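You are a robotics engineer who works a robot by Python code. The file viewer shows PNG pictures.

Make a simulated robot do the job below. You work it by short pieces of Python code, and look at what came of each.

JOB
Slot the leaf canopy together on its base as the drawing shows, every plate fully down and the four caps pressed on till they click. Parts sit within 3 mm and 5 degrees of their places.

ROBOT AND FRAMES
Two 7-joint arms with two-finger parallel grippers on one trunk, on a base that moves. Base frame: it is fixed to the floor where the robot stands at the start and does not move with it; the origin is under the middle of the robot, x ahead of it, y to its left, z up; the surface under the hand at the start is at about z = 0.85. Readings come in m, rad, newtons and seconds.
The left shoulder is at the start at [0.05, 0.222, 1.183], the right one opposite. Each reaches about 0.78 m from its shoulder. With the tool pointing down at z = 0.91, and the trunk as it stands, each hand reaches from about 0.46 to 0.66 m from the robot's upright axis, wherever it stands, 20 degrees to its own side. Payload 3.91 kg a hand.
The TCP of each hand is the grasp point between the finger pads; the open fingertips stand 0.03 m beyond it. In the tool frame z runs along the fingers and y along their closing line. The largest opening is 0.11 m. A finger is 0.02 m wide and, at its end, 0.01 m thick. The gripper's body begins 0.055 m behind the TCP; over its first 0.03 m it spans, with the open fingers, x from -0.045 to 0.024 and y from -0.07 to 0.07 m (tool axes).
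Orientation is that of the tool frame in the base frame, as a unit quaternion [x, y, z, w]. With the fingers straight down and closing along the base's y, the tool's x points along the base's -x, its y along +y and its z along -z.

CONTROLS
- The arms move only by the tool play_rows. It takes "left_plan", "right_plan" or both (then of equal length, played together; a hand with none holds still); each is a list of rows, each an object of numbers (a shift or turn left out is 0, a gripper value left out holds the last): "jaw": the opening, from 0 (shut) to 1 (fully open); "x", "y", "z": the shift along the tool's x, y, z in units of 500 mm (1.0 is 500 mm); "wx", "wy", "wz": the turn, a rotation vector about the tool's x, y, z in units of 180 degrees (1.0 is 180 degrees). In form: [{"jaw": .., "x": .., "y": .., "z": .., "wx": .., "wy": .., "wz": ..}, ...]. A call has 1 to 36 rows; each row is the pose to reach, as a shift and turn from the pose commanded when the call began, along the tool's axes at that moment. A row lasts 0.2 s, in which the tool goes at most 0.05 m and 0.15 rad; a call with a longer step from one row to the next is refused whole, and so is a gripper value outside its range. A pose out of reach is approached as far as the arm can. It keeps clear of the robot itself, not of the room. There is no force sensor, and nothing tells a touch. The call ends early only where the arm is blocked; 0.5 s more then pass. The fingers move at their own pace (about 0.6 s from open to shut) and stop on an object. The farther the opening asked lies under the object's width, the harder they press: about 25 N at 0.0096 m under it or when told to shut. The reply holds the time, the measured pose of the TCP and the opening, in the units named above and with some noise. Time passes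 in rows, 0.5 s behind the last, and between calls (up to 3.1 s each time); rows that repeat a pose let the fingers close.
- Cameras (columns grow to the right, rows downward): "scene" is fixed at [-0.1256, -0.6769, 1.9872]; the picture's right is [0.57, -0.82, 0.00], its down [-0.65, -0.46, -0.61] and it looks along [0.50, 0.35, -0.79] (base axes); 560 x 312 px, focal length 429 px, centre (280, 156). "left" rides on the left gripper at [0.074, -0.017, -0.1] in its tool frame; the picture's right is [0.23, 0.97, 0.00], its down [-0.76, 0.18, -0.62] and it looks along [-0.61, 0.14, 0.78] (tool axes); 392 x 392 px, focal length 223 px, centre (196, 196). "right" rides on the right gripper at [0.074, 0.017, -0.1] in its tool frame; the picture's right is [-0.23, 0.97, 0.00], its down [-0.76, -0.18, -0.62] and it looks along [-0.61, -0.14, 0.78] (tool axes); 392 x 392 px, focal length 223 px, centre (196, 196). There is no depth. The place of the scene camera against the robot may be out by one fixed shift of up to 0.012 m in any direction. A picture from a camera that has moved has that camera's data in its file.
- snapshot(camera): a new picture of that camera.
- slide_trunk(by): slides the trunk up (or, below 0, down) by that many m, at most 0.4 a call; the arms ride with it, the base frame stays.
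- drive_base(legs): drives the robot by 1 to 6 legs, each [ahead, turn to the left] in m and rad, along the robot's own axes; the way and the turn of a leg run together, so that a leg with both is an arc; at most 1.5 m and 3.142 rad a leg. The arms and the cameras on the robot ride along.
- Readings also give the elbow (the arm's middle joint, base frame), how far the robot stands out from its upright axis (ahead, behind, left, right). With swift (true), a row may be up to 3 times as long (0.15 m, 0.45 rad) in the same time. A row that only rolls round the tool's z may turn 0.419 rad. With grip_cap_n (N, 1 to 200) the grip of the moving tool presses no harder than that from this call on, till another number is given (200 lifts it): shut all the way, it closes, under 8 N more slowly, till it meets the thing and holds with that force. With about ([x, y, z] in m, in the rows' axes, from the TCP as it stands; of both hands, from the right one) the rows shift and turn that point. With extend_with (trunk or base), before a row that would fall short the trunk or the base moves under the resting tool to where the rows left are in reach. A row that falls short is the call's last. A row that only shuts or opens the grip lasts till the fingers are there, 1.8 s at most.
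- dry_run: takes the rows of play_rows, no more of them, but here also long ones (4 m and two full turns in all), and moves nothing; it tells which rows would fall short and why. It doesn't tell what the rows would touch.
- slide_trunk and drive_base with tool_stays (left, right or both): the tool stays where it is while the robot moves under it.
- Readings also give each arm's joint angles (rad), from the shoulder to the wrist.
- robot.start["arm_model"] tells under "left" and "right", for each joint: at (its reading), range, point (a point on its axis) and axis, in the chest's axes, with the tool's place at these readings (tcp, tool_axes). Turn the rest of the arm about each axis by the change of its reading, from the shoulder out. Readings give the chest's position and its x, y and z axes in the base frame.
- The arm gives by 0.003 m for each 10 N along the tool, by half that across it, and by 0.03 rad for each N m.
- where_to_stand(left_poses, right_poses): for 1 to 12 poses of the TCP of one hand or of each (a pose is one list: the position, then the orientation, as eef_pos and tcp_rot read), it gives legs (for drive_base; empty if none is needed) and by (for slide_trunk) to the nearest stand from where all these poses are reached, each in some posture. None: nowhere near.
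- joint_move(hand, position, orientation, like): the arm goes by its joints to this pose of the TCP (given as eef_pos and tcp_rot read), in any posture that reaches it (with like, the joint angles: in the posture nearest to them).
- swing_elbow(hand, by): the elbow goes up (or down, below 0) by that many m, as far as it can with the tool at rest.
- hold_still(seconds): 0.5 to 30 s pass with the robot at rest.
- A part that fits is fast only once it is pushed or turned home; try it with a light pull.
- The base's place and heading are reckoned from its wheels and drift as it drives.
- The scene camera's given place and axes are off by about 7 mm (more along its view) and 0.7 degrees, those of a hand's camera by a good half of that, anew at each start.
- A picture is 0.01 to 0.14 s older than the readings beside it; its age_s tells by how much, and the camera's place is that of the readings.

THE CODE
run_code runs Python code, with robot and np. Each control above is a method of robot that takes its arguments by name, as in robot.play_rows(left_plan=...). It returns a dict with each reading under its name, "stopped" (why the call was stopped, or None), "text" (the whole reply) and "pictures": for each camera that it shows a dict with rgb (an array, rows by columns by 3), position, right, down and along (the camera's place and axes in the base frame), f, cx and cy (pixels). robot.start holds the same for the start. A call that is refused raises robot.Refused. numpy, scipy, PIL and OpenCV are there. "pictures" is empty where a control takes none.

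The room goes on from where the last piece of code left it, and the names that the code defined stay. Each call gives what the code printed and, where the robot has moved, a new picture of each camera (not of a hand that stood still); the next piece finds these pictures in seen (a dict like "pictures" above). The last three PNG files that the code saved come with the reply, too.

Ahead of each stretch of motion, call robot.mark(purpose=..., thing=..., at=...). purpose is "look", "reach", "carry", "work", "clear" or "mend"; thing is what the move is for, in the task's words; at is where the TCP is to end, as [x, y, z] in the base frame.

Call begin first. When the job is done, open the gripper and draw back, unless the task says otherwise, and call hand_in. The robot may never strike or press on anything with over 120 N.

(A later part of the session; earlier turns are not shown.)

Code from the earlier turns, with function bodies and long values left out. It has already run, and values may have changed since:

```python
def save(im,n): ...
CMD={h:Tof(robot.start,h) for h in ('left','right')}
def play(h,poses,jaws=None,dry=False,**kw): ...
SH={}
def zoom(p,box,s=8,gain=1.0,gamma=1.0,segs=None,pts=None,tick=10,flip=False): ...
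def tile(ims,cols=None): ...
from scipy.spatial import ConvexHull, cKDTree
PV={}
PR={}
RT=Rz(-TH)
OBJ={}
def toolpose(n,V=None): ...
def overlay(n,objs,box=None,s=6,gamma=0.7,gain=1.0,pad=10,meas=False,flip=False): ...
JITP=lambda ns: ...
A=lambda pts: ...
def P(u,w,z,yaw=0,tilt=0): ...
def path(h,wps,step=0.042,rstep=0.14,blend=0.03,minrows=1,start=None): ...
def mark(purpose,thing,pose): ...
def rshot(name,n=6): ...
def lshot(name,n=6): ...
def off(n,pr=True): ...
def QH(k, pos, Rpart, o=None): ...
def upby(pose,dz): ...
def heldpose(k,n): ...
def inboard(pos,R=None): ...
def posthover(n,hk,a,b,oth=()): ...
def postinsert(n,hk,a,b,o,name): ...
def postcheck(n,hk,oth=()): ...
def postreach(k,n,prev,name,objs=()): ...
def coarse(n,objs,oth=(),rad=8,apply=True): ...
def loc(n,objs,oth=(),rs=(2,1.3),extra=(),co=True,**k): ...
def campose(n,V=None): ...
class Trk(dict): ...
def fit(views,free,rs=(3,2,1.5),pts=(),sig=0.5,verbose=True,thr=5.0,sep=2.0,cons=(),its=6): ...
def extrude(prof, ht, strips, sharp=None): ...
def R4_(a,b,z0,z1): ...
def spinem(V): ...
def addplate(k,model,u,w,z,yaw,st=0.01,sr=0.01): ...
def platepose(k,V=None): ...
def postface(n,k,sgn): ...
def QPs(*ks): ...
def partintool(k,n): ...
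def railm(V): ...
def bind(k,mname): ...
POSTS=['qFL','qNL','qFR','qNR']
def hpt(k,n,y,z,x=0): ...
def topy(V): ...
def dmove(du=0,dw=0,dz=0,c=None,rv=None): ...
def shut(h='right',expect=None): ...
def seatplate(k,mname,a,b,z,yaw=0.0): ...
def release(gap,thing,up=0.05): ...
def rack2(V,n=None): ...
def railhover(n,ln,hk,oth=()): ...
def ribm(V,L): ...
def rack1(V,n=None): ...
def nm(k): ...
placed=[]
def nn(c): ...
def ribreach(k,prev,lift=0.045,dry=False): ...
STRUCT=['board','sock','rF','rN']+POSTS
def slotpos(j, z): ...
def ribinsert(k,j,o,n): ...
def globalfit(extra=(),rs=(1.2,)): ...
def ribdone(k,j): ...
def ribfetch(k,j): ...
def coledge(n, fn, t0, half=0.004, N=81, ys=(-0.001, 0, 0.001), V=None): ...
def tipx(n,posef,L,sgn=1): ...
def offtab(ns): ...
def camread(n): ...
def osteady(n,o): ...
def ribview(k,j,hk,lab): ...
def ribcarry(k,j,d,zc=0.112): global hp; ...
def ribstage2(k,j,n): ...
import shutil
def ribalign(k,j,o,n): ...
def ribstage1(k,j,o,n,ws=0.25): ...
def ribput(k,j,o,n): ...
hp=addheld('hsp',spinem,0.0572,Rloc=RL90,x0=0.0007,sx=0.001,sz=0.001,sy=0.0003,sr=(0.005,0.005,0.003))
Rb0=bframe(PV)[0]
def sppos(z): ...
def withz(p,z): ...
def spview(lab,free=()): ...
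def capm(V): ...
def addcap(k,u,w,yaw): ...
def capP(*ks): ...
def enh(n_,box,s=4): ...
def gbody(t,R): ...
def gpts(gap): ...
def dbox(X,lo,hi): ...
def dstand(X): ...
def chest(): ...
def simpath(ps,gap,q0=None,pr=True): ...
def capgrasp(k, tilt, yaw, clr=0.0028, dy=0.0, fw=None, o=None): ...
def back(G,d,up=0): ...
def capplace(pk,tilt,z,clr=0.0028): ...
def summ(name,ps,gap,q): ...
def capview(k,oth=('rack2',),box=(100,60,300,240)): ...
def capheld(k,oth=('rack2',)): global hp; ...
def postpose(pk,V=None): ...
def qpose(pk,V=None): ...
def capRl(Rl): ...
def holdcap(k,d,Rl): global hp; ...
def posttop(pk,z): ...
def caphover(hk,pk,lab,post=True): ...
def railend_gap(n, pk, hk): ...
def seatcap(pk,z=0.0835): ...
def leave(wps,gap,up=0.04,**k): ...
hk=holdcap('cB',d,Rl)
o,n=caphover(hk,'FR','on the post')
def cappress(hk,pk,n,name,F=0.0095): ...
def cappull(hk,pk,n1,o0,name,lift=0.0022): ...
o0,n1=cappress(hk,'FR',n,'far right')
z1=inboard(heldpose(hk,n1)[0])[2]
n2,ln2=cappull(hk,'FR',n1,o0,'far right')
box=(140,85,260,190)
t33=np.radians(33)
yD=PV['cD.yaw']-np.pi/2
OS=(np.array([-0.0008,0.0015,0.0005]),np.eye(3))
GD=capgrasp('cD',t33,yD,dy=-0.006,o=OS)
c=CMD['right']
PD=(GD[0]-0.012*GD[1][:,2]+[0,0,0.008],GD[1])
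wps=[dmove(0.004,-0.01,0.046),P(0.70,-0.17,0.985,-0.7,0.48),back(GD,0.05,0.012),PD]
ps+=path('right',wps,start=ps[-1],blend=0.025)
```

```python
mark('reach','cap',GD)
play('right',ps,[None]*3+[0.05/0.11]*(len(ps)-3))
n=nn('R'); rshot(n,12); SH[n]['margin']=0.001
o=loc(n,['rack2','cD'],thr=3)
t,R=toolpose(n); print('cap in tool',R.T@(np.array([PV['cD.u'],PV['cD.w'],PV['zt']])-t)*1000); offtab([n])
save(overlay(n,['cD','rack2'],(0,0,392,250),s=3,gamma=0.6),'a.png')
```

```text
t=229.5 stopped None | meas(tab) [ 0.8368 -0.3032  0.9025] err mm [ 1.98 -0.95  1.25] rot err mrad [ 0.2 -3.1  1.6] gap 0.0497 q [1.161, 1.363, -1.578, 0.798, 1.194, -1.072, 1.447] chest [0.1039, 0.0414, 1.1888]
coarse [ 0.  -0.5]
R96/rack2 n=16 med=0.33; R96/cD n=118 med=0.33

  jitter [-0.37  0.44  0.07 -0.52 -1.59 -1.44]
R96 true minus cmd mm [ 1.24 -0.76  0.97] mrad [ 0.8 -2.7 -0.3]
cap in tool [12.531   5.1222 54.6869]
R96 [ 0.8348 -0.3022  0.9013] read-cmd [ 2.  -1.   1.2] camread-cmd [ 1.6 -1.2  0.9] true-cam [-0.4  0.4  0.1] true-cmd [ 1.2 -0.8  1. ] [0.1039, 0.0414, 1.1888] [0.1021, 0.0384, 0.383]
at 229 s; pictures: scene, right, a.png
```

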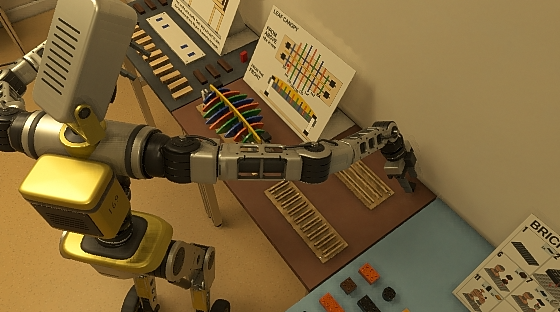

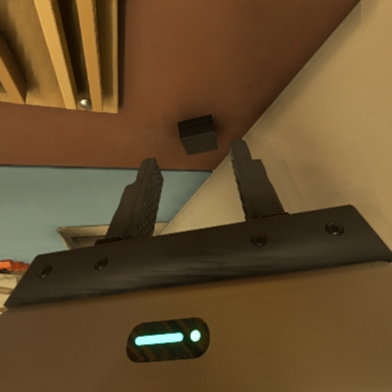

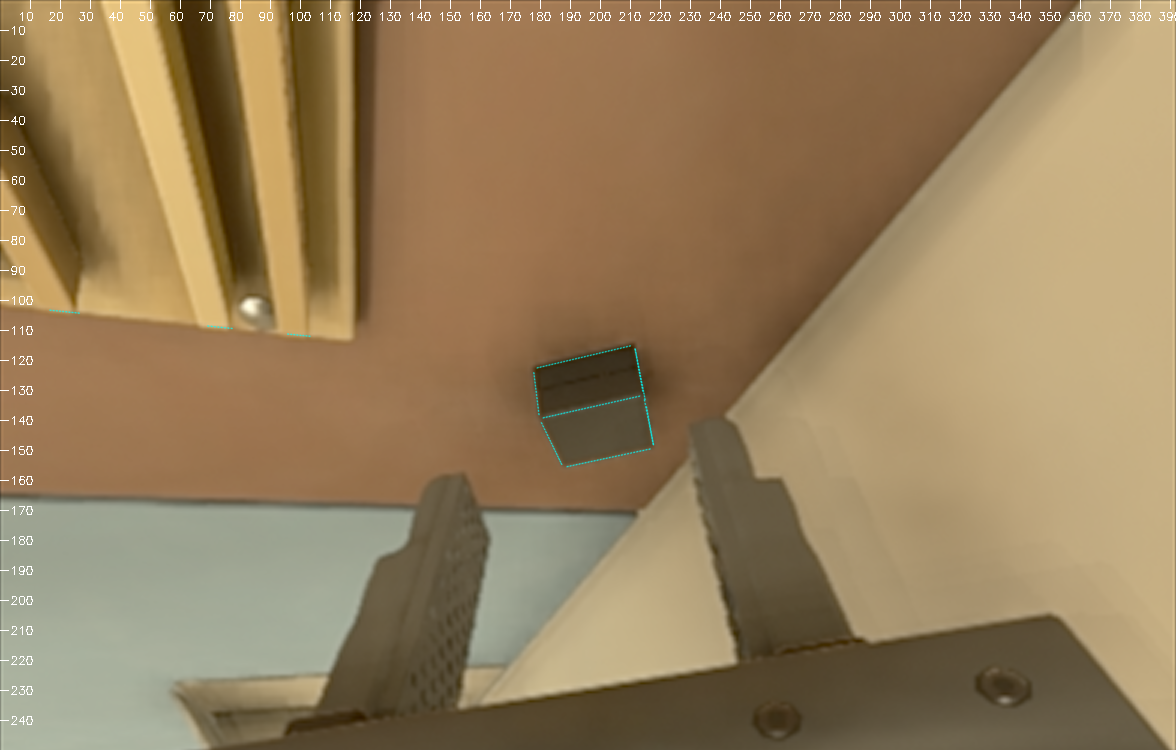

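```python
fit({n:(['cD'],[]),'R81':(['cD'],['cC']),'R82':(['cD'],['cC'])},capP('cD')+JITP([n]),rs=(1.5,1.2),thr=3)
o=off(n); yD=PV['cD.yaw']-np.pi/2
OS=(np.array([-0.001,0.001,0.0]),np.eye(3))
GD=capgrasp('cD',t33,yD,dy=-0.005,o=OS,clr=0.0026)
play('right',[(GD[0]-0.005*GD[1][:,2]+[0,0,0.003],GD[1]),GD])
o,n=capview('cD',('rack2',))
c=CMD['right']
r=play('right',[c,c,c],[0.037/0.11,0.027/0.11,0.0])
if abs(r['right_finger_gap']-0.0238)>0.002: raise RuntimeError('gap')
t,R=toolpose(n); dy=(R.T@(np.array([PV['cD.u'],PV['cD.w'],PV['zt']])-t))[1]; sh=-dy*R[:,1]; PV['cD.u']+=sh[0]; PV['cD.w']+=sh[1]
PR['cD.u']=(PV['cD.u'],0.002); PR['cD.w']=(PV['cD.w'],0.002); PR['cD.yaw']=(PV['cD.yaw'],0.01)
d,Rl,n=capheld('cD',('rack2',)); print(np.round(capRl(Rl),3))
```

```text
R96/cD n=120 med=0.15; R81/cD n=114 med=0.14; R82/cD n=123 med=0.18
cD.u=849.94(0.11), cD.w=-317.36(0.09), cD.yaw=500.21(8.23)
R96 true minus cmd mm [ 1.49 -1.57  1.12] mrad [ 1.2 -1.   1.1]
t=230.2 stopped None | meas(tab) [ 0.8397 -0.3085  0.883 ] err mm [ 1.02 -0.59  0.51] rot err mrad [ 0.2 -3.1  1.4] gap 0.0497 q [1.103, 1.307, -1.58, 0.691, 1.244, -1.009, 1.412] chest [0.1039, 0.0413, 1.1888]
coarse [0.5 0. ]
R97/cD n=128 med=0.14; R97/rack2 n=11 med=0.21

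  jitter [-0.4  -0.07 -0.11  0.09  0.18 -0.09]
R97 true minus cmd mm [ 0.96 -0.96  0.42] mrad [ 1.  -0.9  1.9]
cap in tool [ 7.76  4.96 34.74] yaw err 1.9 lowest finger corner mm 2.72
R97 [ 0.8386 -0.3079  0.8825] read-cmd [ 1.  -0.6  0.5] camread-cmd [ 1.4 -0.9  0.5] true-cam [-0.4 -0.1 -0.1] true-cmd [ 1.  -1.   0.4] [0.1039, 0.0413, 1.1888] [0.1021, 0.0384, 0.383]
t=231.6 stopped None | meas(tab) [ 0.8397 -0.3083  0.883 ] err mm [ 1.05 -0.37  0.51] rot err mrad [ 0.2 -3.1  1.4] gap 0.0236 q [1.103, 1.306, -1.578, 0.691, 1.244, -1.009, 1.412] chest [0.1039, 0.0414, 1.1888]
coarse [-1.5  2. ]
R98/rack2 n=14 med=0.10

  jitter [ 0.    0.51 -0.77  0.31 -0.1  -0.07]
R98 true minus cmd mm [ 1.37 -0.21 -0.25] mrad [ 1.3 -1.1  2.1]
R98/cD n=84 med=0.18
cD.u=845.70(0.19), cD.w=-318.32(0.22), cD.yaw=500.95(9.50)
cap in tool [ 8.    0.04 33.78] lowest finger corner 2.04
R98 [ 0.8386 -0.3079  0.8825] read-cmd [ 1.1 -0.4  0.5] camread-cmd [ 1.4 -0.7  0.5] true-cam [ 0.   0.5 -0.8] true-cmd [ 1.4 -0.2 -0.2] [0.1039, 0.0414, 1.1888] [0.1021, 0.0384, 0.383]
[[-0.839 -0.    -0.544]
 [-0.001  1.     0.002]
 [ 0.544  0.002 -0.839]]
at 232 s; pictures: scene, right, a.png
```

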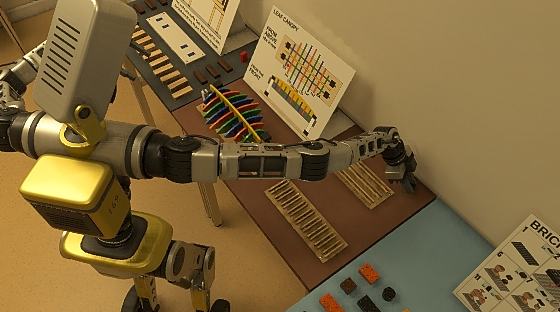

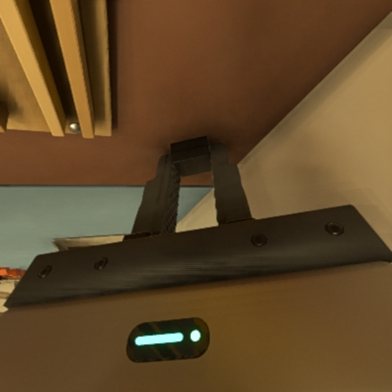

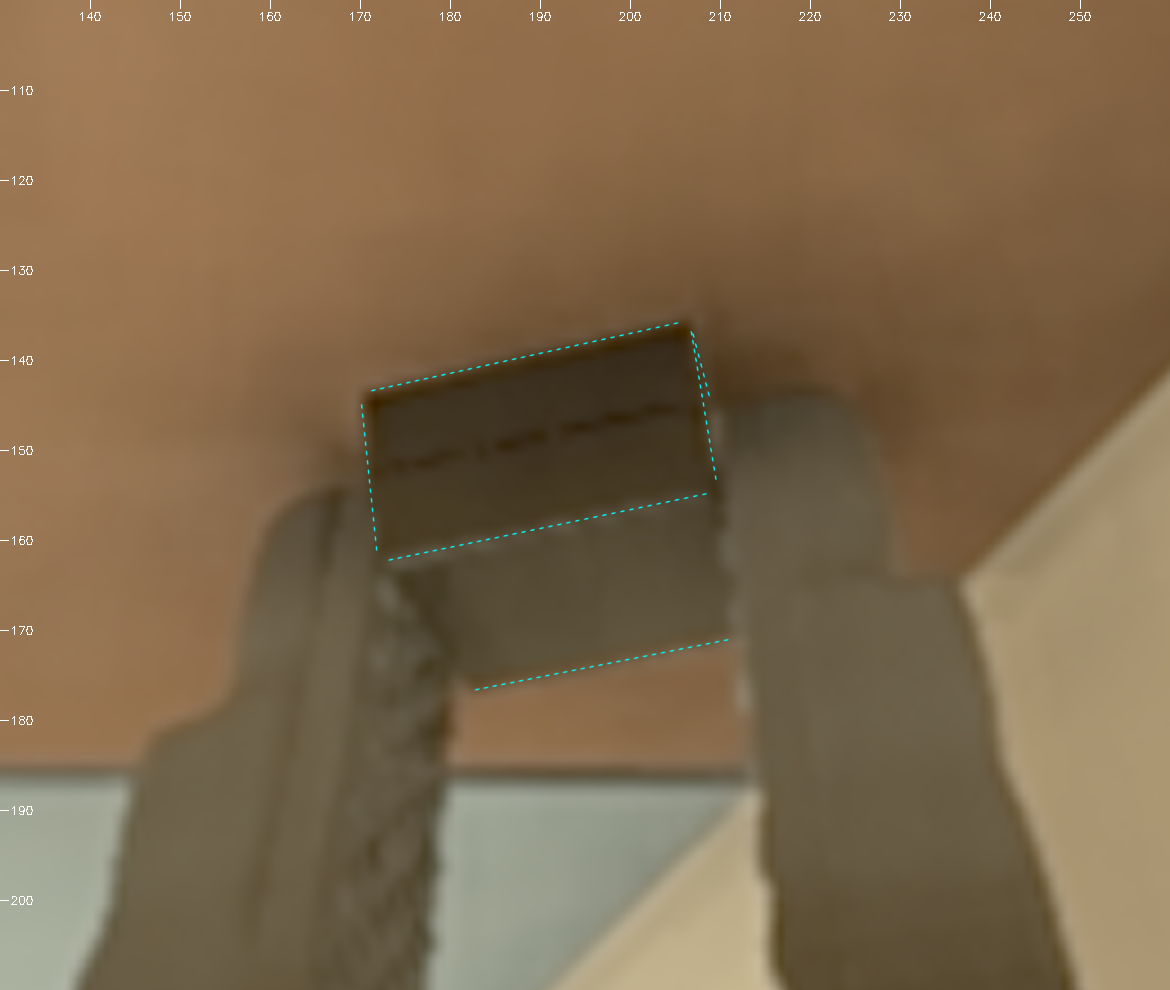

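```python
d=np.array([0.0077,0,0.03445])
hk=holdcap('cD',d,Rl); PR[hk+'.x']=(0.0077,0.0005); PR[hk+'.z']=(0.03445,0.0006)
OP=(np.array([-0.0002,0.002,0.0]),np.eye(3))
H=QH(hk,posttop('NL',0.093),Rb0,OP); c=CMD['right']
ps=[dmove(-0.002,0.002,0.008)]; ps+=path('right',[dmove(-0.015,0.018,0.04),P(0.70,-0.16,1.0,-0.6,0.45),P(0.58,0.02,1.037,-0.15,0.33),P(0.525,0.20,1.037,0,0.42),(H[0]+RT.T@np.array([0,-0.002,0.042]),H[1]),upby(H,0.008)],start=ps[-1],blend=0.025,step=0.04)+[H]
simpath(ps,0.024)
tl,Rl_=toolpose('L55'); XL=gpts(0.11)@Rl_.T+tl; tr=cKDTree(XL)
print('left hand clearance',np.round([tr.query((gpts(0.024)@R.T+p)@RT.T)[0].min() for p,R in ps[-8:]],3))
r=play('right',ps,dry=True)
```

```text
tcp | wall stand armstand table rack canopy ikerr | q
[ 0.837 -0.306  0.89 ] [ 13 124 146  10  21 228   0] [ 1.12  1.34 -1.58  0.76  1.21 -1.04  1.45]
[ 0.83  -0.298  0.907] [ 19 116 140  27  24 217   0] [ 1.16  1.4  -1.57  0.89  1.16 -1.1   1.5 ]
[ 0.81  -0.276  0.931] [ 41  98 132  51  35 189   0] [ 1.2   1.52 -1.53  1.14  1.1  -1.2   1.55]
[ 0.785 -0.25   0.947] [ 68  97 133  66  51 155   0] [ 1.22  1.62 -1.51  1.37  1.08 -1.25  1.56]
[ 0.761 -0.224  0.962] [ 96 103 142  81  66 127   0] [ 1.24  1.69 -1.49  1.56  1.09 -1.29  1.56]
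[ 0.736 -0.198  0.978] [123 115 158  97  81 109   0] [ 1.26  1.75 -1.46  1.72  1.1  -1.34  1.54]
[ 0.711 -0.172  0.993] [151 115 180 112  97  97   0] [ 1.28  1.8  -1.42  1.87  1.13 -1.38  1.52]
[ 0.688 -0.142  1.004] [175 117 199 123 107  88   0] [ 1.3   1.81 -1.39  1.99  1.15 -1.43  1.52]
[ 0.667 -0.11   1.01 ] [197 107 215 129 114  81   0] [ 1.31  1.79 -1.37  2.08  1.18 -1.48  1.53]
[ 0.645 -0.078  1.017] [220 104 234 136 130  80   0] [ 1.33  1.75 -1.34  2.17  1.2  -1.53  1.55]
[ 0.624 -0.046  1.023] [243 117 255 142 147  52   0] [ 1.34  1.69 -1.32  2.24  1.24 -1.59  1.58]
[ 0.603 -0.014  1.03 ] [264 139 278 149 169  26   0] [ 1.36  1.62 -1.29  2.29  1.27 -1.64  1.62]
[0.583 0.019 1.036] [284 161 298 155 196  25   0] [ 1.39  1.51 -1.27  2.33  1.31 -1.7   1.67]
[0.569 0.055 1.037] [299 174 298 156 223  26   0] [ 1.4   1.37 -1.28  2.33  1.29 -1.76  1.76]
[0.558 0.093 1.037] [312 184 283 156 252  26   0] [ 1.41  1.21 -1.29  2.31  1.26 -1.81  1.84]
[0.546 0.13  1.037] [325 194 261 156 283  26   0] [ 1.43  1.06 -1.31  2.27  1.23 -1.86  1.91]
[0.535 0.167 1.037] [336 204 238 156 316  26   0] [ 1.44  0.91 -1.34  2.21  1.21 -1.89  1.95]
[0.525 0.205 1.037] [347 213 227 156 350  26   0] [ 1.45  0.77 -1.37  2.13  1.17 -1.91  1.98]
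[0.517 0.243 1.035] [353 218 229 154 384  24   0] [ 1.47  0.62 -1.4   2.03  1.12 -1.93  2.01]
[0.51  0.281 1.032] [359 223 237 152 418  22   0] [ 1.48  0.49 -1.44  1.9   1.06 -1.94  2.03]
[0.503 0.32  1.03 ] [365 227 251 149 453  20   0] [ 1.49  0.35 -1.48  1.77  1.01 -1.93  2.03]
[0.5   0.336 1.009] [368 219 252 129 463  -1   0] [ 1.47  0.3  -1.52  1.7   0.97 -1.89  2.03]
[0.5   0.337 0.995] [368 213 249 115 460 -14   0] [ 1.45  0.3  -1.53  1.69  0.94 -1.87  2.04]
[0.5   0.337 0.987] [368 209 247 107 458 -22   0] [ 1.43  0.29 -1.55  1.69  0.93 -1.86  2.05]
left hand clearance [0.272 0.236 0.196 0.156 0.116 0.095 0.092 0.091]
24 every row is in reach
at 232 s; pictures: scene
```

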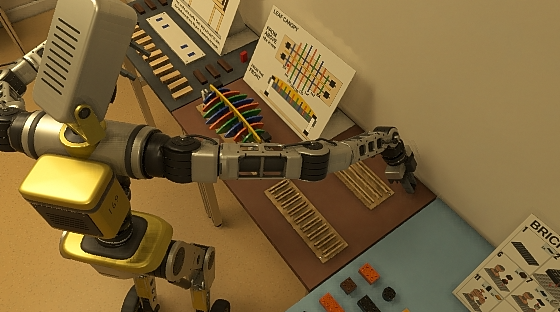

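```python
ps=[dmove(-0.002,0.002,0.008)]; ps+=path('right',[dmove(-0.015,0.018,0.04),P(0.70,-0.16,1.0,-0.6,0.45),P(0.58,0.02,1.034,-0.15,0.3),P(0.522,0.20,1.031,0,0.38),(H[0]+RT.T@np.array([0,-0.002,0.036]),H[1]),upby(H,0.008)],start=ps[-1],blend=0.022,step=0.04)+[H]
r=play('right',ps,dry=True)
if 'every row is in reach' not in r['text']: raise RuntimeError
mark('carry','cap to the near left post',upby(H,-0.01))
play('right',ps)
o,n=caphover(hk,'NL','hover')
```

```text
24 every row is in reach
t=236.9 stopped None | meas(tab) [0.5019 0.3353 0.9861] err mm [ 1.44 -1.42 -1.35] rot err mrad [-3.1  2.9 -1.4] gap 0.0236 q [1.588, 0.295, -1.714, 1.689, 1.086, -1.737, 2.119] chest [0.1029, 0.0425, 1.1847]
coarse [ 1.  -0.5]
R99/board n=202 med=0.52; R99/sock n=126 med=0.21; R99/rF n=9 med=0.28; R99/rN n=178 med=0.24; R99/qNL n=39 med=0.14; R99/draw n=130 med=0.19; R99/sG170b n=10 med=0.22; R99/sO186 n=45 med=0.21; R99/sB184 n=88 med=0.29; R99/sG170a n=185 med=0.16; R99/sO144 n=151 med=0.19; R99/sB104 n=83 med=0.21; R99/ssp n=168 med=0.15; R99/kFL n=21 med=0.33; R99/hcD n=16 med=0.40
hcD.x=7.84(0.33), hcD.y=-0.07(0.16), hcD.z=34.45(0.53), hcD.rx=-0.20(2.97), hcD.ry=-0.49(4.95), hcD.rz=-0.13(2.99)
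  jitter [-0.71  0.08  0.55 -0.94 -1.14 -1.28]
R99 true minus cmd mm [ 0.63 -1.66 -0.59] mrad [-3.2  3.4 -0. ]
L56/board n=154 med=0.37; L56/sock n=96 med=0.15; L56/qFL n=64 med=0.16; L56/qNL n=80 med=0.15; L56/qFR n=5 med=0.10; L56/qNR n=27 med=0.14

  jitter [ 0.27 -0.01 -0.14  0.26  0.56  0.03]
L56 true minus cmd mm [-1.26 -1.4  -0.38] mrad [-0.8  0.4 -0. ]
R99 true minus cmd mm [ 0.6  -1.66 -0.6 ] mrad [-3.2  3.2  0. ]
hover cap minus post (u,w,z above base) [ 0.09  0.26 91.89] rot [-3.1  2.4  0.2] post top [-26.03 144.22  89.  ] in hand [ 8.19 -0.06 34.69 -0.2  -0.83 -0.04]
R99 [0.5004 0.3367 0.9875] read-cmd [ 1.4 -1.4 -1.4] camread-cmd [ 1.3 -1.7 -1.1] true-cam [-0.7  0.1  0.5] true-cmd [ 0.6 -1.7 -0.6] [0.1029, 0.0425, 1.1847] [0.1021, 0.0384, 0.383]
at 237 s; pictures: scene, right, a.png
```

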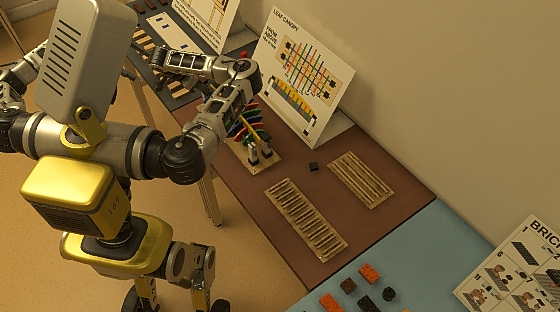

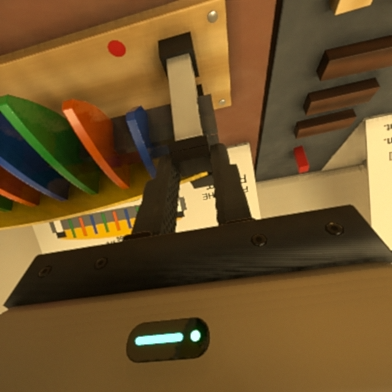

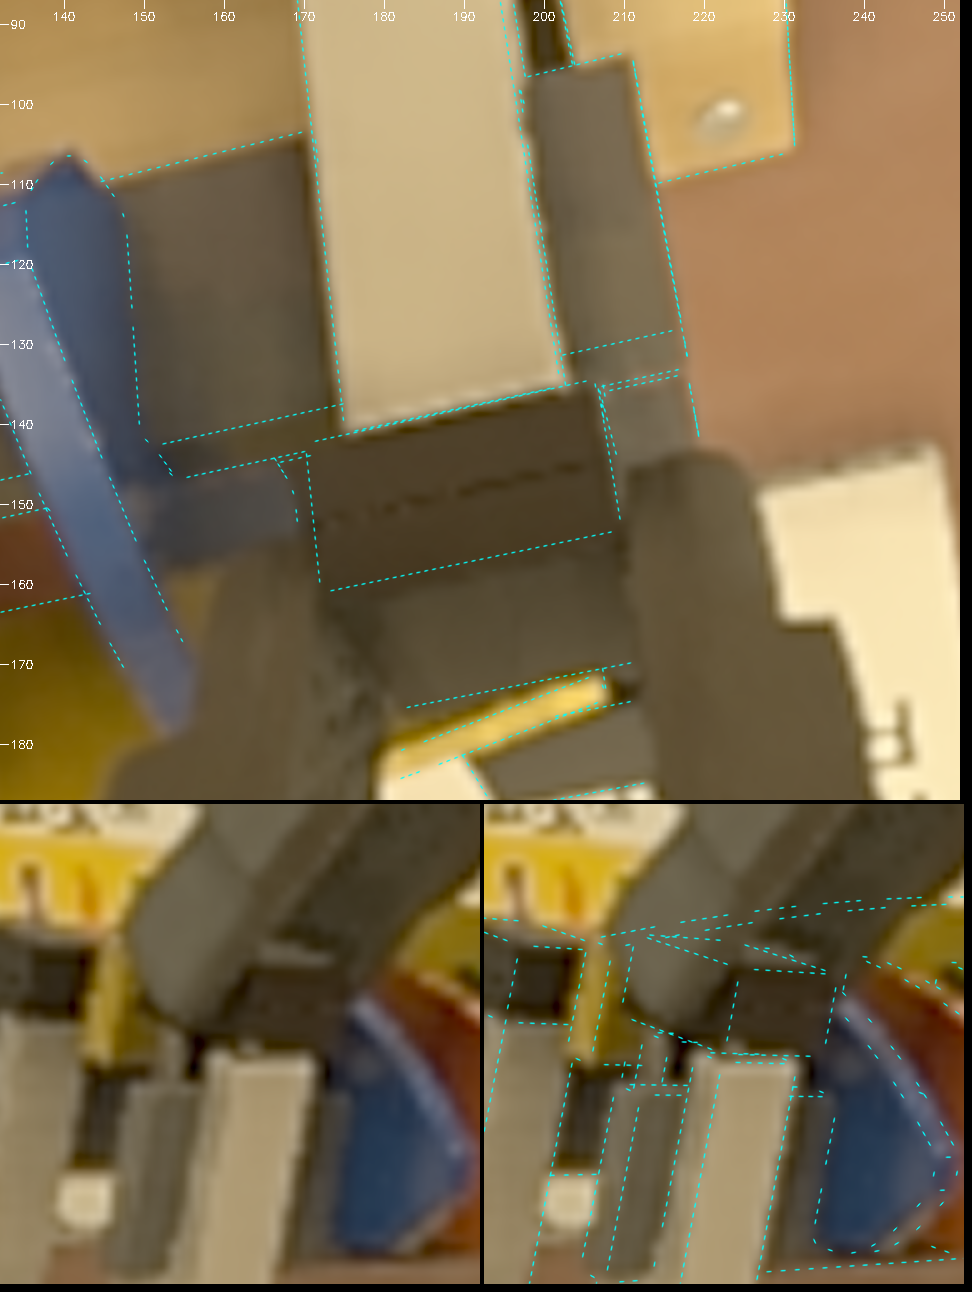

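```python
PV[hk+'.x']=0.0077; PV[hk+'.z']=0.03445; PR[hk+'.x']=(0.0077,0.00012); PR[hk+'.z']=(0.03445,0.00015)
mark('work','cap pressed onto the near left post',dmove(0,0,-0.0088))
r=play('right',[dmove(-0.0001,-0.0001,-0.001),dmove(-0.0001,-0.0001,-0.004),dmove(-0.0001,-0.0001,-0.0068)])
o,n=caphover(hk,'NL','on the post')
```

```text
t=238.1 stopped None | meas(tab) [0.5014 0.3344 0.9809] err mm [ 1.12 -2.21  0.25] rot err mrad [-1.7  3.1  1. ] gap 0.0236 q [1.576, 0.293, -1.721, 1.688, 1.073, -1.73, 2.122] chest [0.1028, 0.0425, 1.1847]
coarse [0.5 0.5]
R100/board n=213 med=0.66; R100/sock n=123 med=0.19; R100/rN n=177 med=0.34; R100/qNL n=41 med=0.19; R100/draw n=109 med=0.20; R100/sG170b n=8 med=0.20; R100/sO186 n=42 med=0.21; R100/sB184 n=86 med=0.28; R100/sG170a n=182 med=0.20; R100/sO144 n=147 med=0.16; R100/sB104 n=76 med=0.24; R100/ssp n=163 med=0.16; R100/kFL n=18 med=0.36; R100/hcD n=66 med=0.25
hcD.x=7.68(0.10), hcD.y=-0.06(0.15), hcD.z=34.42(0.14), hcD.rx=-0.13(2.97), hcD.ry=-0.30(4.80), hcD.rz=-0.09(2.97)
  jitter [-0.42  0.13 -0.44 -1.2  -0.12  0.01]
R100 true minus cmd mm [ 0.93 -1.75 -0.08] mrad [-2.4  3.8 -0.3]
L57/board n=154 med=0.39; L57/sock n=96 med=0.16; L57/qFL n=64 med=0.17; L57/qNL n=75 med=0.19; L57/qFR n=5 med=0.16; L57/qNR n=25 med=0.16

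  jitter [ 0.03 -0.27 -0.07  0.62  0.32  0.47]
L57 true minus cmd mm [-1.53 -1.73 -0.37] mrad [-0.5  0.1  0.4]
R100 true minus cmd mm [ 0.9  -1.74 -0.08] mrad [-2.4  3.8 -0.3]
on the post cap minus post (u,w,z above base) [ 0.38  0.02 86.1 ] rot [-2.5  3.6 -0.1] post top [-25.86 144.32  89.  ] in hand [ 7.68 -0.05 34.43 -0.07 -0.27 -0.14]
R100 [0.5003 0.3366 0.9807] read-cmd [ 1.1 -2.2  0.2] camread-cmd [ 1.4 -1.9  0.4] true-cam [-0.5  0.1 -0.4] true-cmd [ 0.9 -1.7 -0.1] [0.1028, 0.0425, 1.1847] [0.1021, 0.0384, 0.383]
at 238 s; pictures: scene, right, a.png
```

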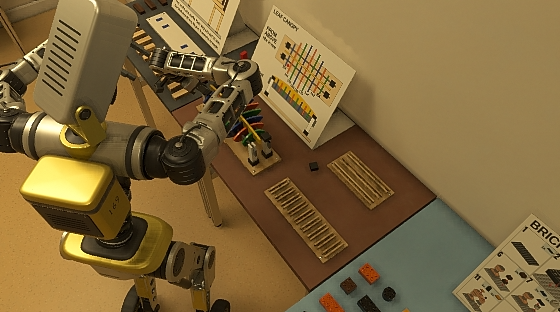

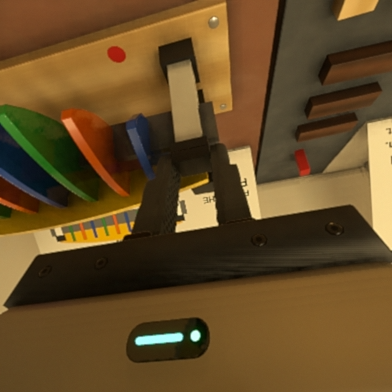

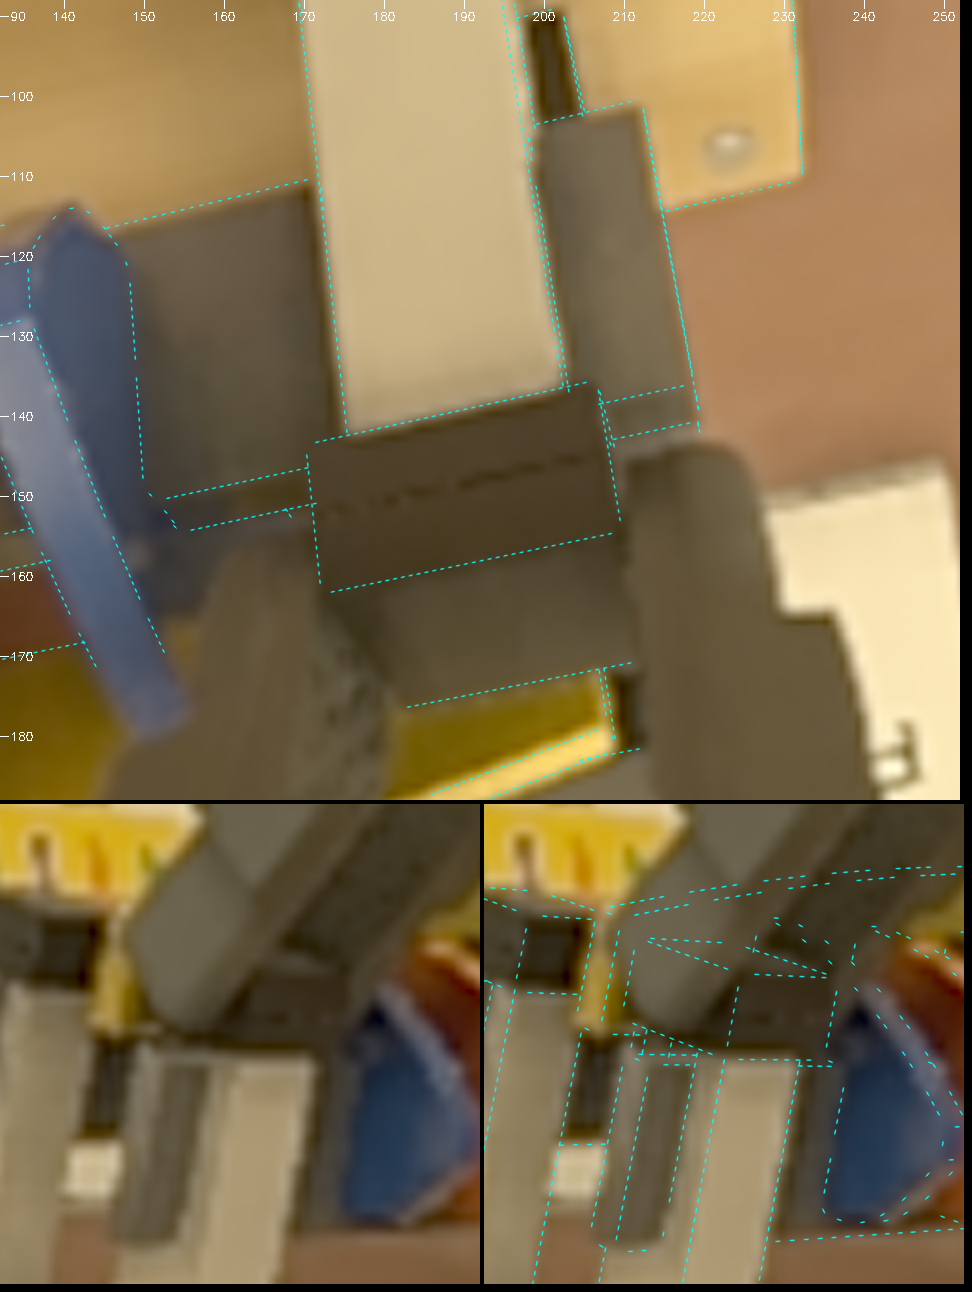

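```python
def cappress(hk,pk,n,du=0.0,F=0.0088):
    z0=inboard(heldpose(hk,n)[0])[2]/1000; o0=-off(n,False)[0][2]
    dz=0.0835-z0-F
    play('right',[dmove(du*0.1,0,-0.004),dmove(du*0.6,0,dz*0.7),dmove(du,0,dz)])
    o,n1=caphover(hk,pk,'pressed',post=False)
    return o0,n1
def cappull(hk,pk,n1,o0,name,du=0.0,lift=0.0018):
    o1=-off(n1,False)[0][2]; up=o1-o0
    mark('work','light pull on the %s cap'%name,dmove(-du,0,up+lift))
    play('right',[dmove(-du*0.7,0,up*0.7),dmove(-du,0,up),dmove(-du,0,up+lift)])
    n=nn('R'); ln=nn('L'); rshot(n,12); SH[n]['margin']=0.0006; lshot(ln,14)
    o=loc(n,['board','sock','draw',hk],[q for q in STRUCT+placed if q not in ('board','sock')],extra=hp,thr=3)
    OBJ['hx']=lambda V,m:OBJ[hk](V,n)
    loc(ln,['board','sock'],['hx','rF','rN']+placed+POSTS,co=False)
    for m in (n1,n): print(m,'cap',inboard(heldpose(hk,m)[0]),'true-cmd z',round(-off(m,False)[0][2]*1000,2),'rail edge under cap',railend_gap(m,pk,hk))
    print('unloaded true-cmd z',round(o0*1000,2)); offtab([n])
    return n,ln
n0=n; print('before',railend_gap(n0,'NL',hk))
o0,n1=cappress(hk,'NL',n,du=0.0012); shutil.copy('a.png','b.png')
z1=inboard(heldpose(hk,n1)[0])[2]
if z1>84.5: raise RuntimeError('cap high')
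n2,ln2=cappull(hk,'NL',n1,o0,'near left',du=0.0015)
box=(140,85,240,190)
save(tile([overlay(m,STRUCT+placed+[hk],box,s=4,gamma=0.5) for m in (n0,n1,n2)],3),'a.png')
```

```text
before (np.float64(-32.72), np.float64(57.7))
t=238.9 stopped None | meas(tab) [0.5015 0.3345 0.9782] err mm [ 0.01 -2.18  8.95] rot err mrad [ 2.6 -4.5 -2.1] gap 0.0236 q [1.567, 0.29, -1.724, 1.686, 1.058, -1.728, 2.131] chest [0.1007, 0.0409, 1.1855]
coarse [0.5 0.5]
R101/board n=213 med=0.37; R101/sock n=127 med=0.25; R101/rN n=161 med=0.30; R101/qNL n=39 med=0.14; R101/draw n=98 med=0.21; R101/sG170b n=7 med=0.22; R101/sO186 n=43 med=0.22; R101/sB184 n=85 med=0.30; R101/sG170a n=182 med=0.24; R101/sO144 n=145 med=0.16; R101/sB104 n=72 med=0.24; R101/ssp n=146 med=0.19; R101/kFL n=19 med=0.46; R101/hcD n=68 med=0.21
hcD.x=7.71(0.10), hcD.y=-0.02(0.16), hcD.z=34.45(0.14), hcD.rx=-0.03(2.98), hcD.ry=-0.84(4.79), hcD.rz=-0.06(2.97)
  jitter [-0.79  0.35 -0.06 -1.65  0.78  0.33]
R101 true minus cmd mm [-1.1  -1.85  9.  ] mrad [ 1.8 -4.6 -1.3]
L58/board n=154 med=0.31; L58/sock n=100 med=0.19; L58/qFL n=66 med=0.16; L58/qNL n=67 med=0.17; L58/qFR n=5 med=0.17; L58/qNR n=26 med=0.13

  jitter [-0.76 -0.41 -0.27 -0.64  1.1  -0.48]
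L58 true minus cmd mm [-1.56 -2.28  0.39] mrad [ 0.7 -1.1 -1.1]
R101 true minus cmd mm [-1.09 -1.85  8.99] mrad [ 1.8 -4.6 -1.3]
pressed cap minus post (u,w,z above base) [-0.14  0.07 83.83] rot [ 1.7 -5.5 -1.2] post top [-25.86 144.32  89.  ] in hand [ 7.71 -0.01 34.46  0.01 -0.91 -0.08]
R101 [0.5015 0.3366 0.9693] read-cmd [ 0.  -2.2  8.9] camread-cmd [-0.3 -2.2  9.1] true-cam [-0.8  0.4 -0.1] true-cmd [-1.1 -1.8  9. ] [0.1007, 0.0409, 1.1855] [0.1021, 0.0383, 0.383]
t=239.8 stopped None | meas(tab) [0.5008 0.3353 0.9804] err mm [ 0.8  -1.37  0.28] rot err mrad [-2.7  1.  -1.3] gap 0.0236 q [1.569, 0.291, -1.717, 1.689, 1.066, -1.735, 2.128] chest [0.1034, 0.0418, 1.1847]
coarse [1.  1.5]
R102/board n=213 med=0.12; R102/sock n=131 med=0.22; R102/draw n=106 med=0.19; R102/hcD n=72 med=0.24
hcD.x=7.71(0.11), hcD.y=-0.07(0.16), hcD.z=34.44(0.14), hcD.rx=-0.17(2.98), hcD.ry=-0.89(4.79), hcD.rz=-0.14(2.97)
  jitter [-0.56 -0.06 -0.38 -0.05  0.62 -1.04]
R102 true minus cmd mm [ 0.3  -1.84 -0.19] mrad [-2.4  3.  -0.9]
L59/board n=154 med=0.33; L59/sock n=96 med=0.19

  jitter [-0.22 -0.68 -0.27  0.07  0.87 -0.13]
L59 true minus cmd mm [-0.69 -1.74 -0.3 ] mrad [-0.3  0.3 -0.5]
R101 cap [-26.   144.33  83.85] true-cmd z 8.99 rail edge under cap (np.float64(-30.69), np.float64(68.8))
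R102 cap [-26.36 144.2   85.45] true-cmd z -0.19 rail edge under cap (np.float64(-30.88), np.float64(64.9))
unloaded true-cmd z -0.08
R102 [0.5    0.3366 0.9801] read-cmd [ 0.8 -1.4  0.3] camread-cmd [ 0.9 -1.8  0.2] true-cam [-0.6 -0.1 -0.4] true-cmd [ 0.3 -1.8 -0.2] [0.1034, 0.0418, 1.1847] [0.1021, 0.0384, 0.383]
at 240 s; pictures: scene, b.png, a.png
```

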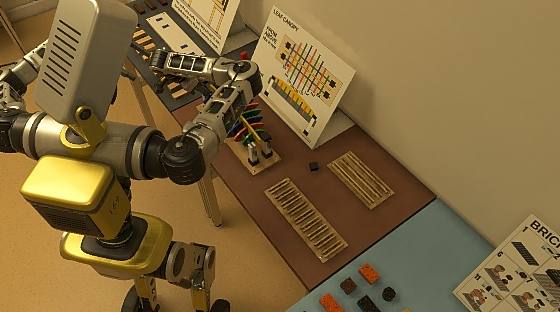

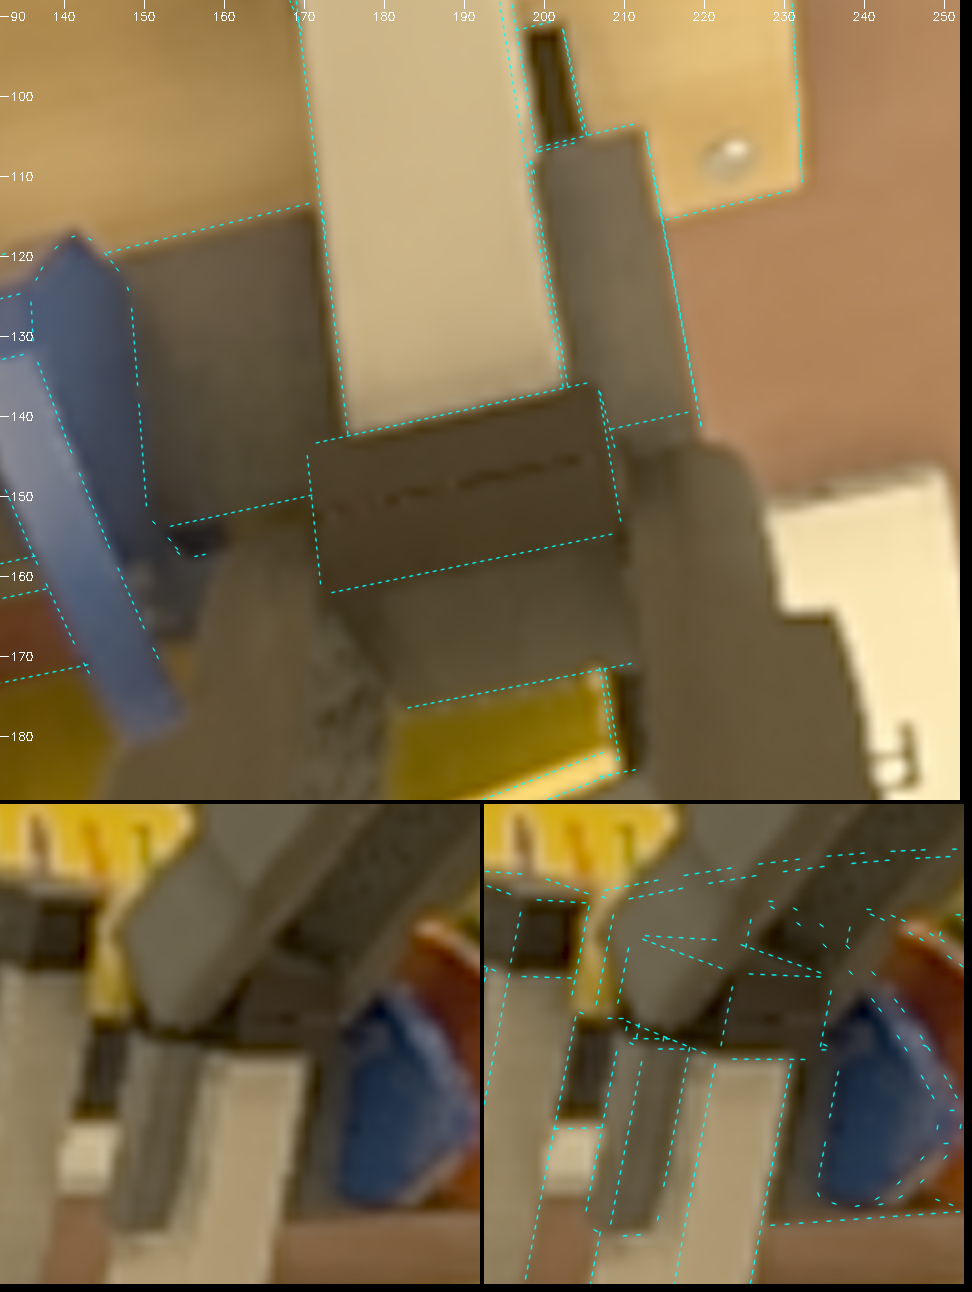

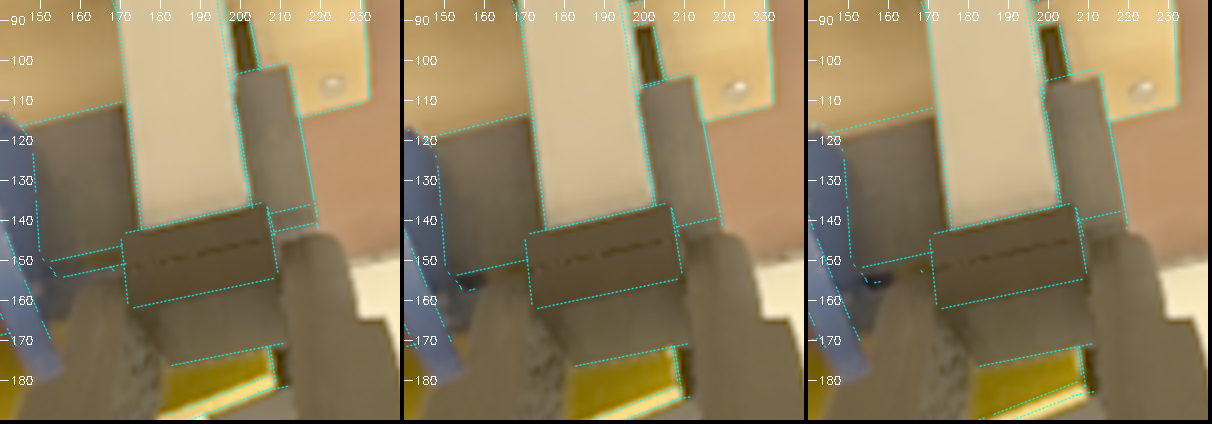

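```python
mark('work','near left cap and its post back down',dmove(0,0,-0.0033))
r=play('right',[dmove(0.0003,0,-0.002),dmove(0.0005,0,-0.0034)])
seatcap('NL')
release(0.031,'cap',0.04)
OS=(np.array([-0.0007,0.0012,0.0003]),np.eye(3))
GA=capgrasp('cA',0,PV['cA.yaw'],o=OS,clr=0.003)
c=CMD['right']; PA=upby(GA,0.012)
wps=[dmove(0.003,-0.01,0.052),P(0.535,0.19,1.035,0,0.33),P(0.61,-0.02,1.025,-0.3,0.08),upby(GA,0.055),PA]
ps=[upby(c,0.014),upby(c,0.036)]; ps+=path('right',wps,start=ps[-1],blend=0.025)
simpath(ps+[GA],0.04)
r=play('right',ps+[GA],dry=True)
```

```text
t=240.4 stopped None | meas(tab) [0.5003 0.3355 0.9787] err mm [-0.21 -1.12  1.98] rot err mrad [ 1.9 -0.2 -2. ] gap 0.0236 q [1.566, 0.291, -1.719, 1.689, 1.061, -1.733, 2.128] chest [0.1029, 0.0418, 1.185]
t=241.0 stopped None | meas(tab) [0.5011 0.3366 0.9766] err mm [ 0.57 -0.   -0.12] rot err mrad [-0.1 -3.  -0.9] gap 0.0309 q [1.564, 0.29, -1.723, 1.689, 1.058, -1.731, 2.131] chest [0.1032, 0.0418, 1.1848]
tcp | wall stand armstand table rack canopy ikerr | q
[0.501 0.337 0.991] [368 210 270 111 451 -19   0] [ 1.59  0.29 -1.7   1.69  1.08 -1.75  2.12]
[0.501 0.337 1.013] [368 221 278 133 457   3   0] [ 1.62  0.29 -1.67  1.7   1.12 -1.78  2.1 ]
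[0.504 0.324 1.026] [364 225 278 146 449  17   0] [ 1.65  0.34 -1.65  1.75  1.14 -1.8   2.09]
[0.513 0.286 1.031] [357 220 265 150 414  20   0] [ 1.65  0.49 -1.62  1.88  1.2  -1.79  2.07]
[0.522 0.248 1.032] [350 214 255 151 379  22   0] [ 1.65  0.64 -1.59  1.98  1.25 -1.77  2.04]
[0.53  0.21  1.034] [340 208 253 153 344  23   0] [ 1.65  0.79 -1.57  2.07  1.31 -1.75  1.97]
[0.541 0.172 1.034] [325 198 263 153 310  23   0] [ 1.65  0.94 -1.55  2.13  1.36 -1.72  1.92]
[0.555 0.135 1.032] [308 185 275 151 276  22   0] [ 1.64  1.09 -1.54  2.17  1.4  -1.7   1.86]
[0.568 0.098 1.031] [292 172 281 149 243  20   0] [ 1.64  1.23 -1.53  2.18  1.43 -1.69  1.79]
[0.581 0.061 1.029] [275 160 276 148 212  18   0] [ 1.64  1.36 -1.53  2.17  1.47 -1.67  1.71]
[0.594 0.024 1.027] [259 147 258 146 185  17   0] [ 1.63  1.48 -1.53  2.14  1.5  -1.66  1.62]
[ 0.608 -0.012  1.023] [243 132 237 143 161  15   0] [ 1.63  1.58 -1.53  2.09  1.53 -1.65  1.52]
[ 0.624 -0.037  0.999] [223 106 201 119 127  26   0] [ 1.59  1.63 -1.58  2.01  1.52 -1.58  1.44]
[ 0.64  -0.057  0.969] [201  78 165  89  90  44   0] [ 1.54  1.65 -1.63  1.92  1.51 -1.48  1.38]
[ 0.655 -0.075  0.937] [182  57 135  58  55  48   0] [ 1.5   1.65 -1.69  1.82  1.52 -1.38  1.33]
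[ 0.657 -0.078  0.909] [179  46 120  29  35  30   0] [ 1.45  1.62 -1.74  1.78  1.51 -1.28  1.32]
[ 0.657 -0.078  0.895] [179  42 113  15  32  24   0] [ 1.43  1.61 -1.77  1.77  1.51 -1.24  1.32]
[ 0.657 -0.078  0.883] [179  38 108   3  32  23   0] [ 1.41  1.59 -1.79  1.75  1.5  -1.2   1.33]
18 every row is in reach
at 241 s; pictures: scene, right
```

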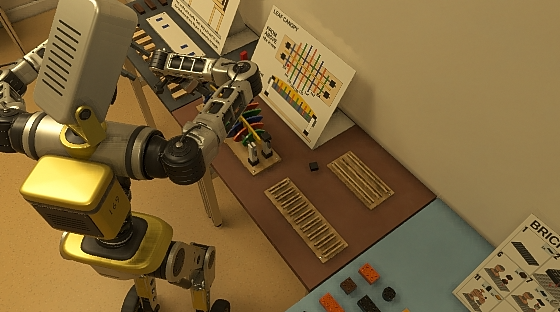

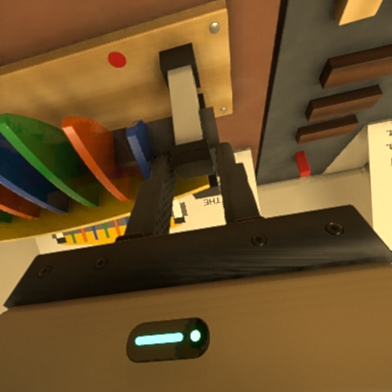

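```python
mark('reach','cap',GA)
play('right',ps,[None]*4+[0.04/0.11]*(len(ps)-4))
o,n=capview('cA',('rack2','draw'))
om=(np.array([o[0][0],0.7*o[0][1]+0.3*0.0012,0.5*o[0][2]]),np.eye(3))
GA=capgrasp('cA',0,PV['cA.yaw'],o=om,clr=0.0032)
play('right',[upby(GA,0.004),GA])
o,n=capview('cA',('rack2','draw'))
r=shut(expect=0.0238)
PR['cA.u']=(PV['cA.u'],0.002); PR['cA.w']=(PV['cA.w'],0.002); PR['cA.yaw']=(PV['cA.yaw'],0.01)
d,Rl,n=capheld('cA',('rack2','draw')); print(np.round(capRl(Rl),3))
```

```text
t=244.9 stopped None | meas(tab) [ 0.6581 -0.0811  0.8954] err mm [ 0.99 -3.37  0.55] rot err mrad [0.2 4.  6.2] gap 0.0397 q [1.347, 1.606, -1.691, 1.761, 1.515, -1.236, 1.309] chest [0.1034, 0.0413, 1.1865]
coarse [-1.5  0.5]
R103/cA n=91 med=0.21; R103/rack2 n=19 med=0.75; R103/draw n=225 med=0.10

  jitter [ 0.09  0.95  0.53  1.11 -0.04  0.33]
R103 true minus cmd mm [ 1.06 -1.7   0.49] mrad [1.7 3.9 7.3]
cap in tool [ 0.34  0.32 45.79] yaw err 7.3 lowest finger corner mm 15.75
R103 [ 0.6571 -0.0778  0.8949] read-cmd [ 1.  -3.4  0.5] camread-cmd [ 1.  -2.7 -0. ] true-cam [0.1 0.9 0.5] true-cmd [ 1.1 -1.7  0.5] [0.1034, 0.0413, 1.1865] [0.1021, 0.0384, 0.383]
t=245.8 stopped None | meas(tab) [ 0.6575 -0.0788  0.8833] err mm [ 0.74 -1.39  0.79] rot err mrad [0.1 2.  6.2] gap 0.0397 q [1.325, 1.592, -1.707, 1.747, 1.508, -1.194, 1.314] chest [0.1035, 0.0413, 1.1865]
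coarse [-0.5  0. ]
R104/cA n=97 med=0.12

  jitter [ 0.26  0.06 -0.09  0.07 -0.08  0.02]
R104 true minus cmd mm [ 0.94 -1.24  0.35] mrad [0.6 2.8 6.9]
cap in tool [-0.33 -0.22 33.3 ] yaw err 6.9 lowest finger corner mm 3.26
R104 [ 0.6568 -0.0774  0.8825] read-cmd [ 0.7 -1.4  0.8] camread-cmd [ 0.7 -1.3  0.4] true-cam [ 0.3  0.1 -0.1] true-cmd [ 0.9 -1.2  0.3] [0.1035, 0.0413, 1.1865] [0.1021, 0.0384, 0.383]
t=246.4 stopped None | meas(tab) [ 0.6575 -0.0788  0.8833] err mm [ 0.74 -1.39  0.79] rot err mrad [ 0.1  2.  -2.8] gap 0.0238 q [1.323, 1.592, -1.707, 1.749, 1.508, -1.194, 1.323] chest [0.1035, 0.0413, 1.1865]
Traceback (most recent call last):
  File "code162", line 10, in <module>
    d,Rl,n=capheld('cA',('rack2','draw')); print(np.round(capRl(Rl),3))
           ~~~~~~~^^^^^^^^^^^^^^^^^^^^^^^
  File "code136", line 10, in capheld
    loc(n,list(oth),[k],thr=3)
    ~~~^^^^^^^^^^^^^^^^^^^^^^^
  File "code53", line 22, in loc
    st=[o for o in objs if o not in HP]; b,_=coarse(n,st,list(oth)+[o for o in objs if o in HP],rad=6); print('coarse',b)
                                             ~~~~~~^^^^^^^^^^^^^^^^^^^^^^^^^^^^^^^^^^^^^^^^^^^^^^^^^^^
  File "code53", line 6, in coarse
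    uv=np.array([s[3] for s in S]);D=np.array([s[4] for s in S]);N=np.stack([-D[:,1],D[:,0]],1)
                                                                              ~^^^^^
IndexError: too many indices for array: array is 1-dimensional, but 2 were indexed
at 246 s; pictures: scene, right, a.png
```

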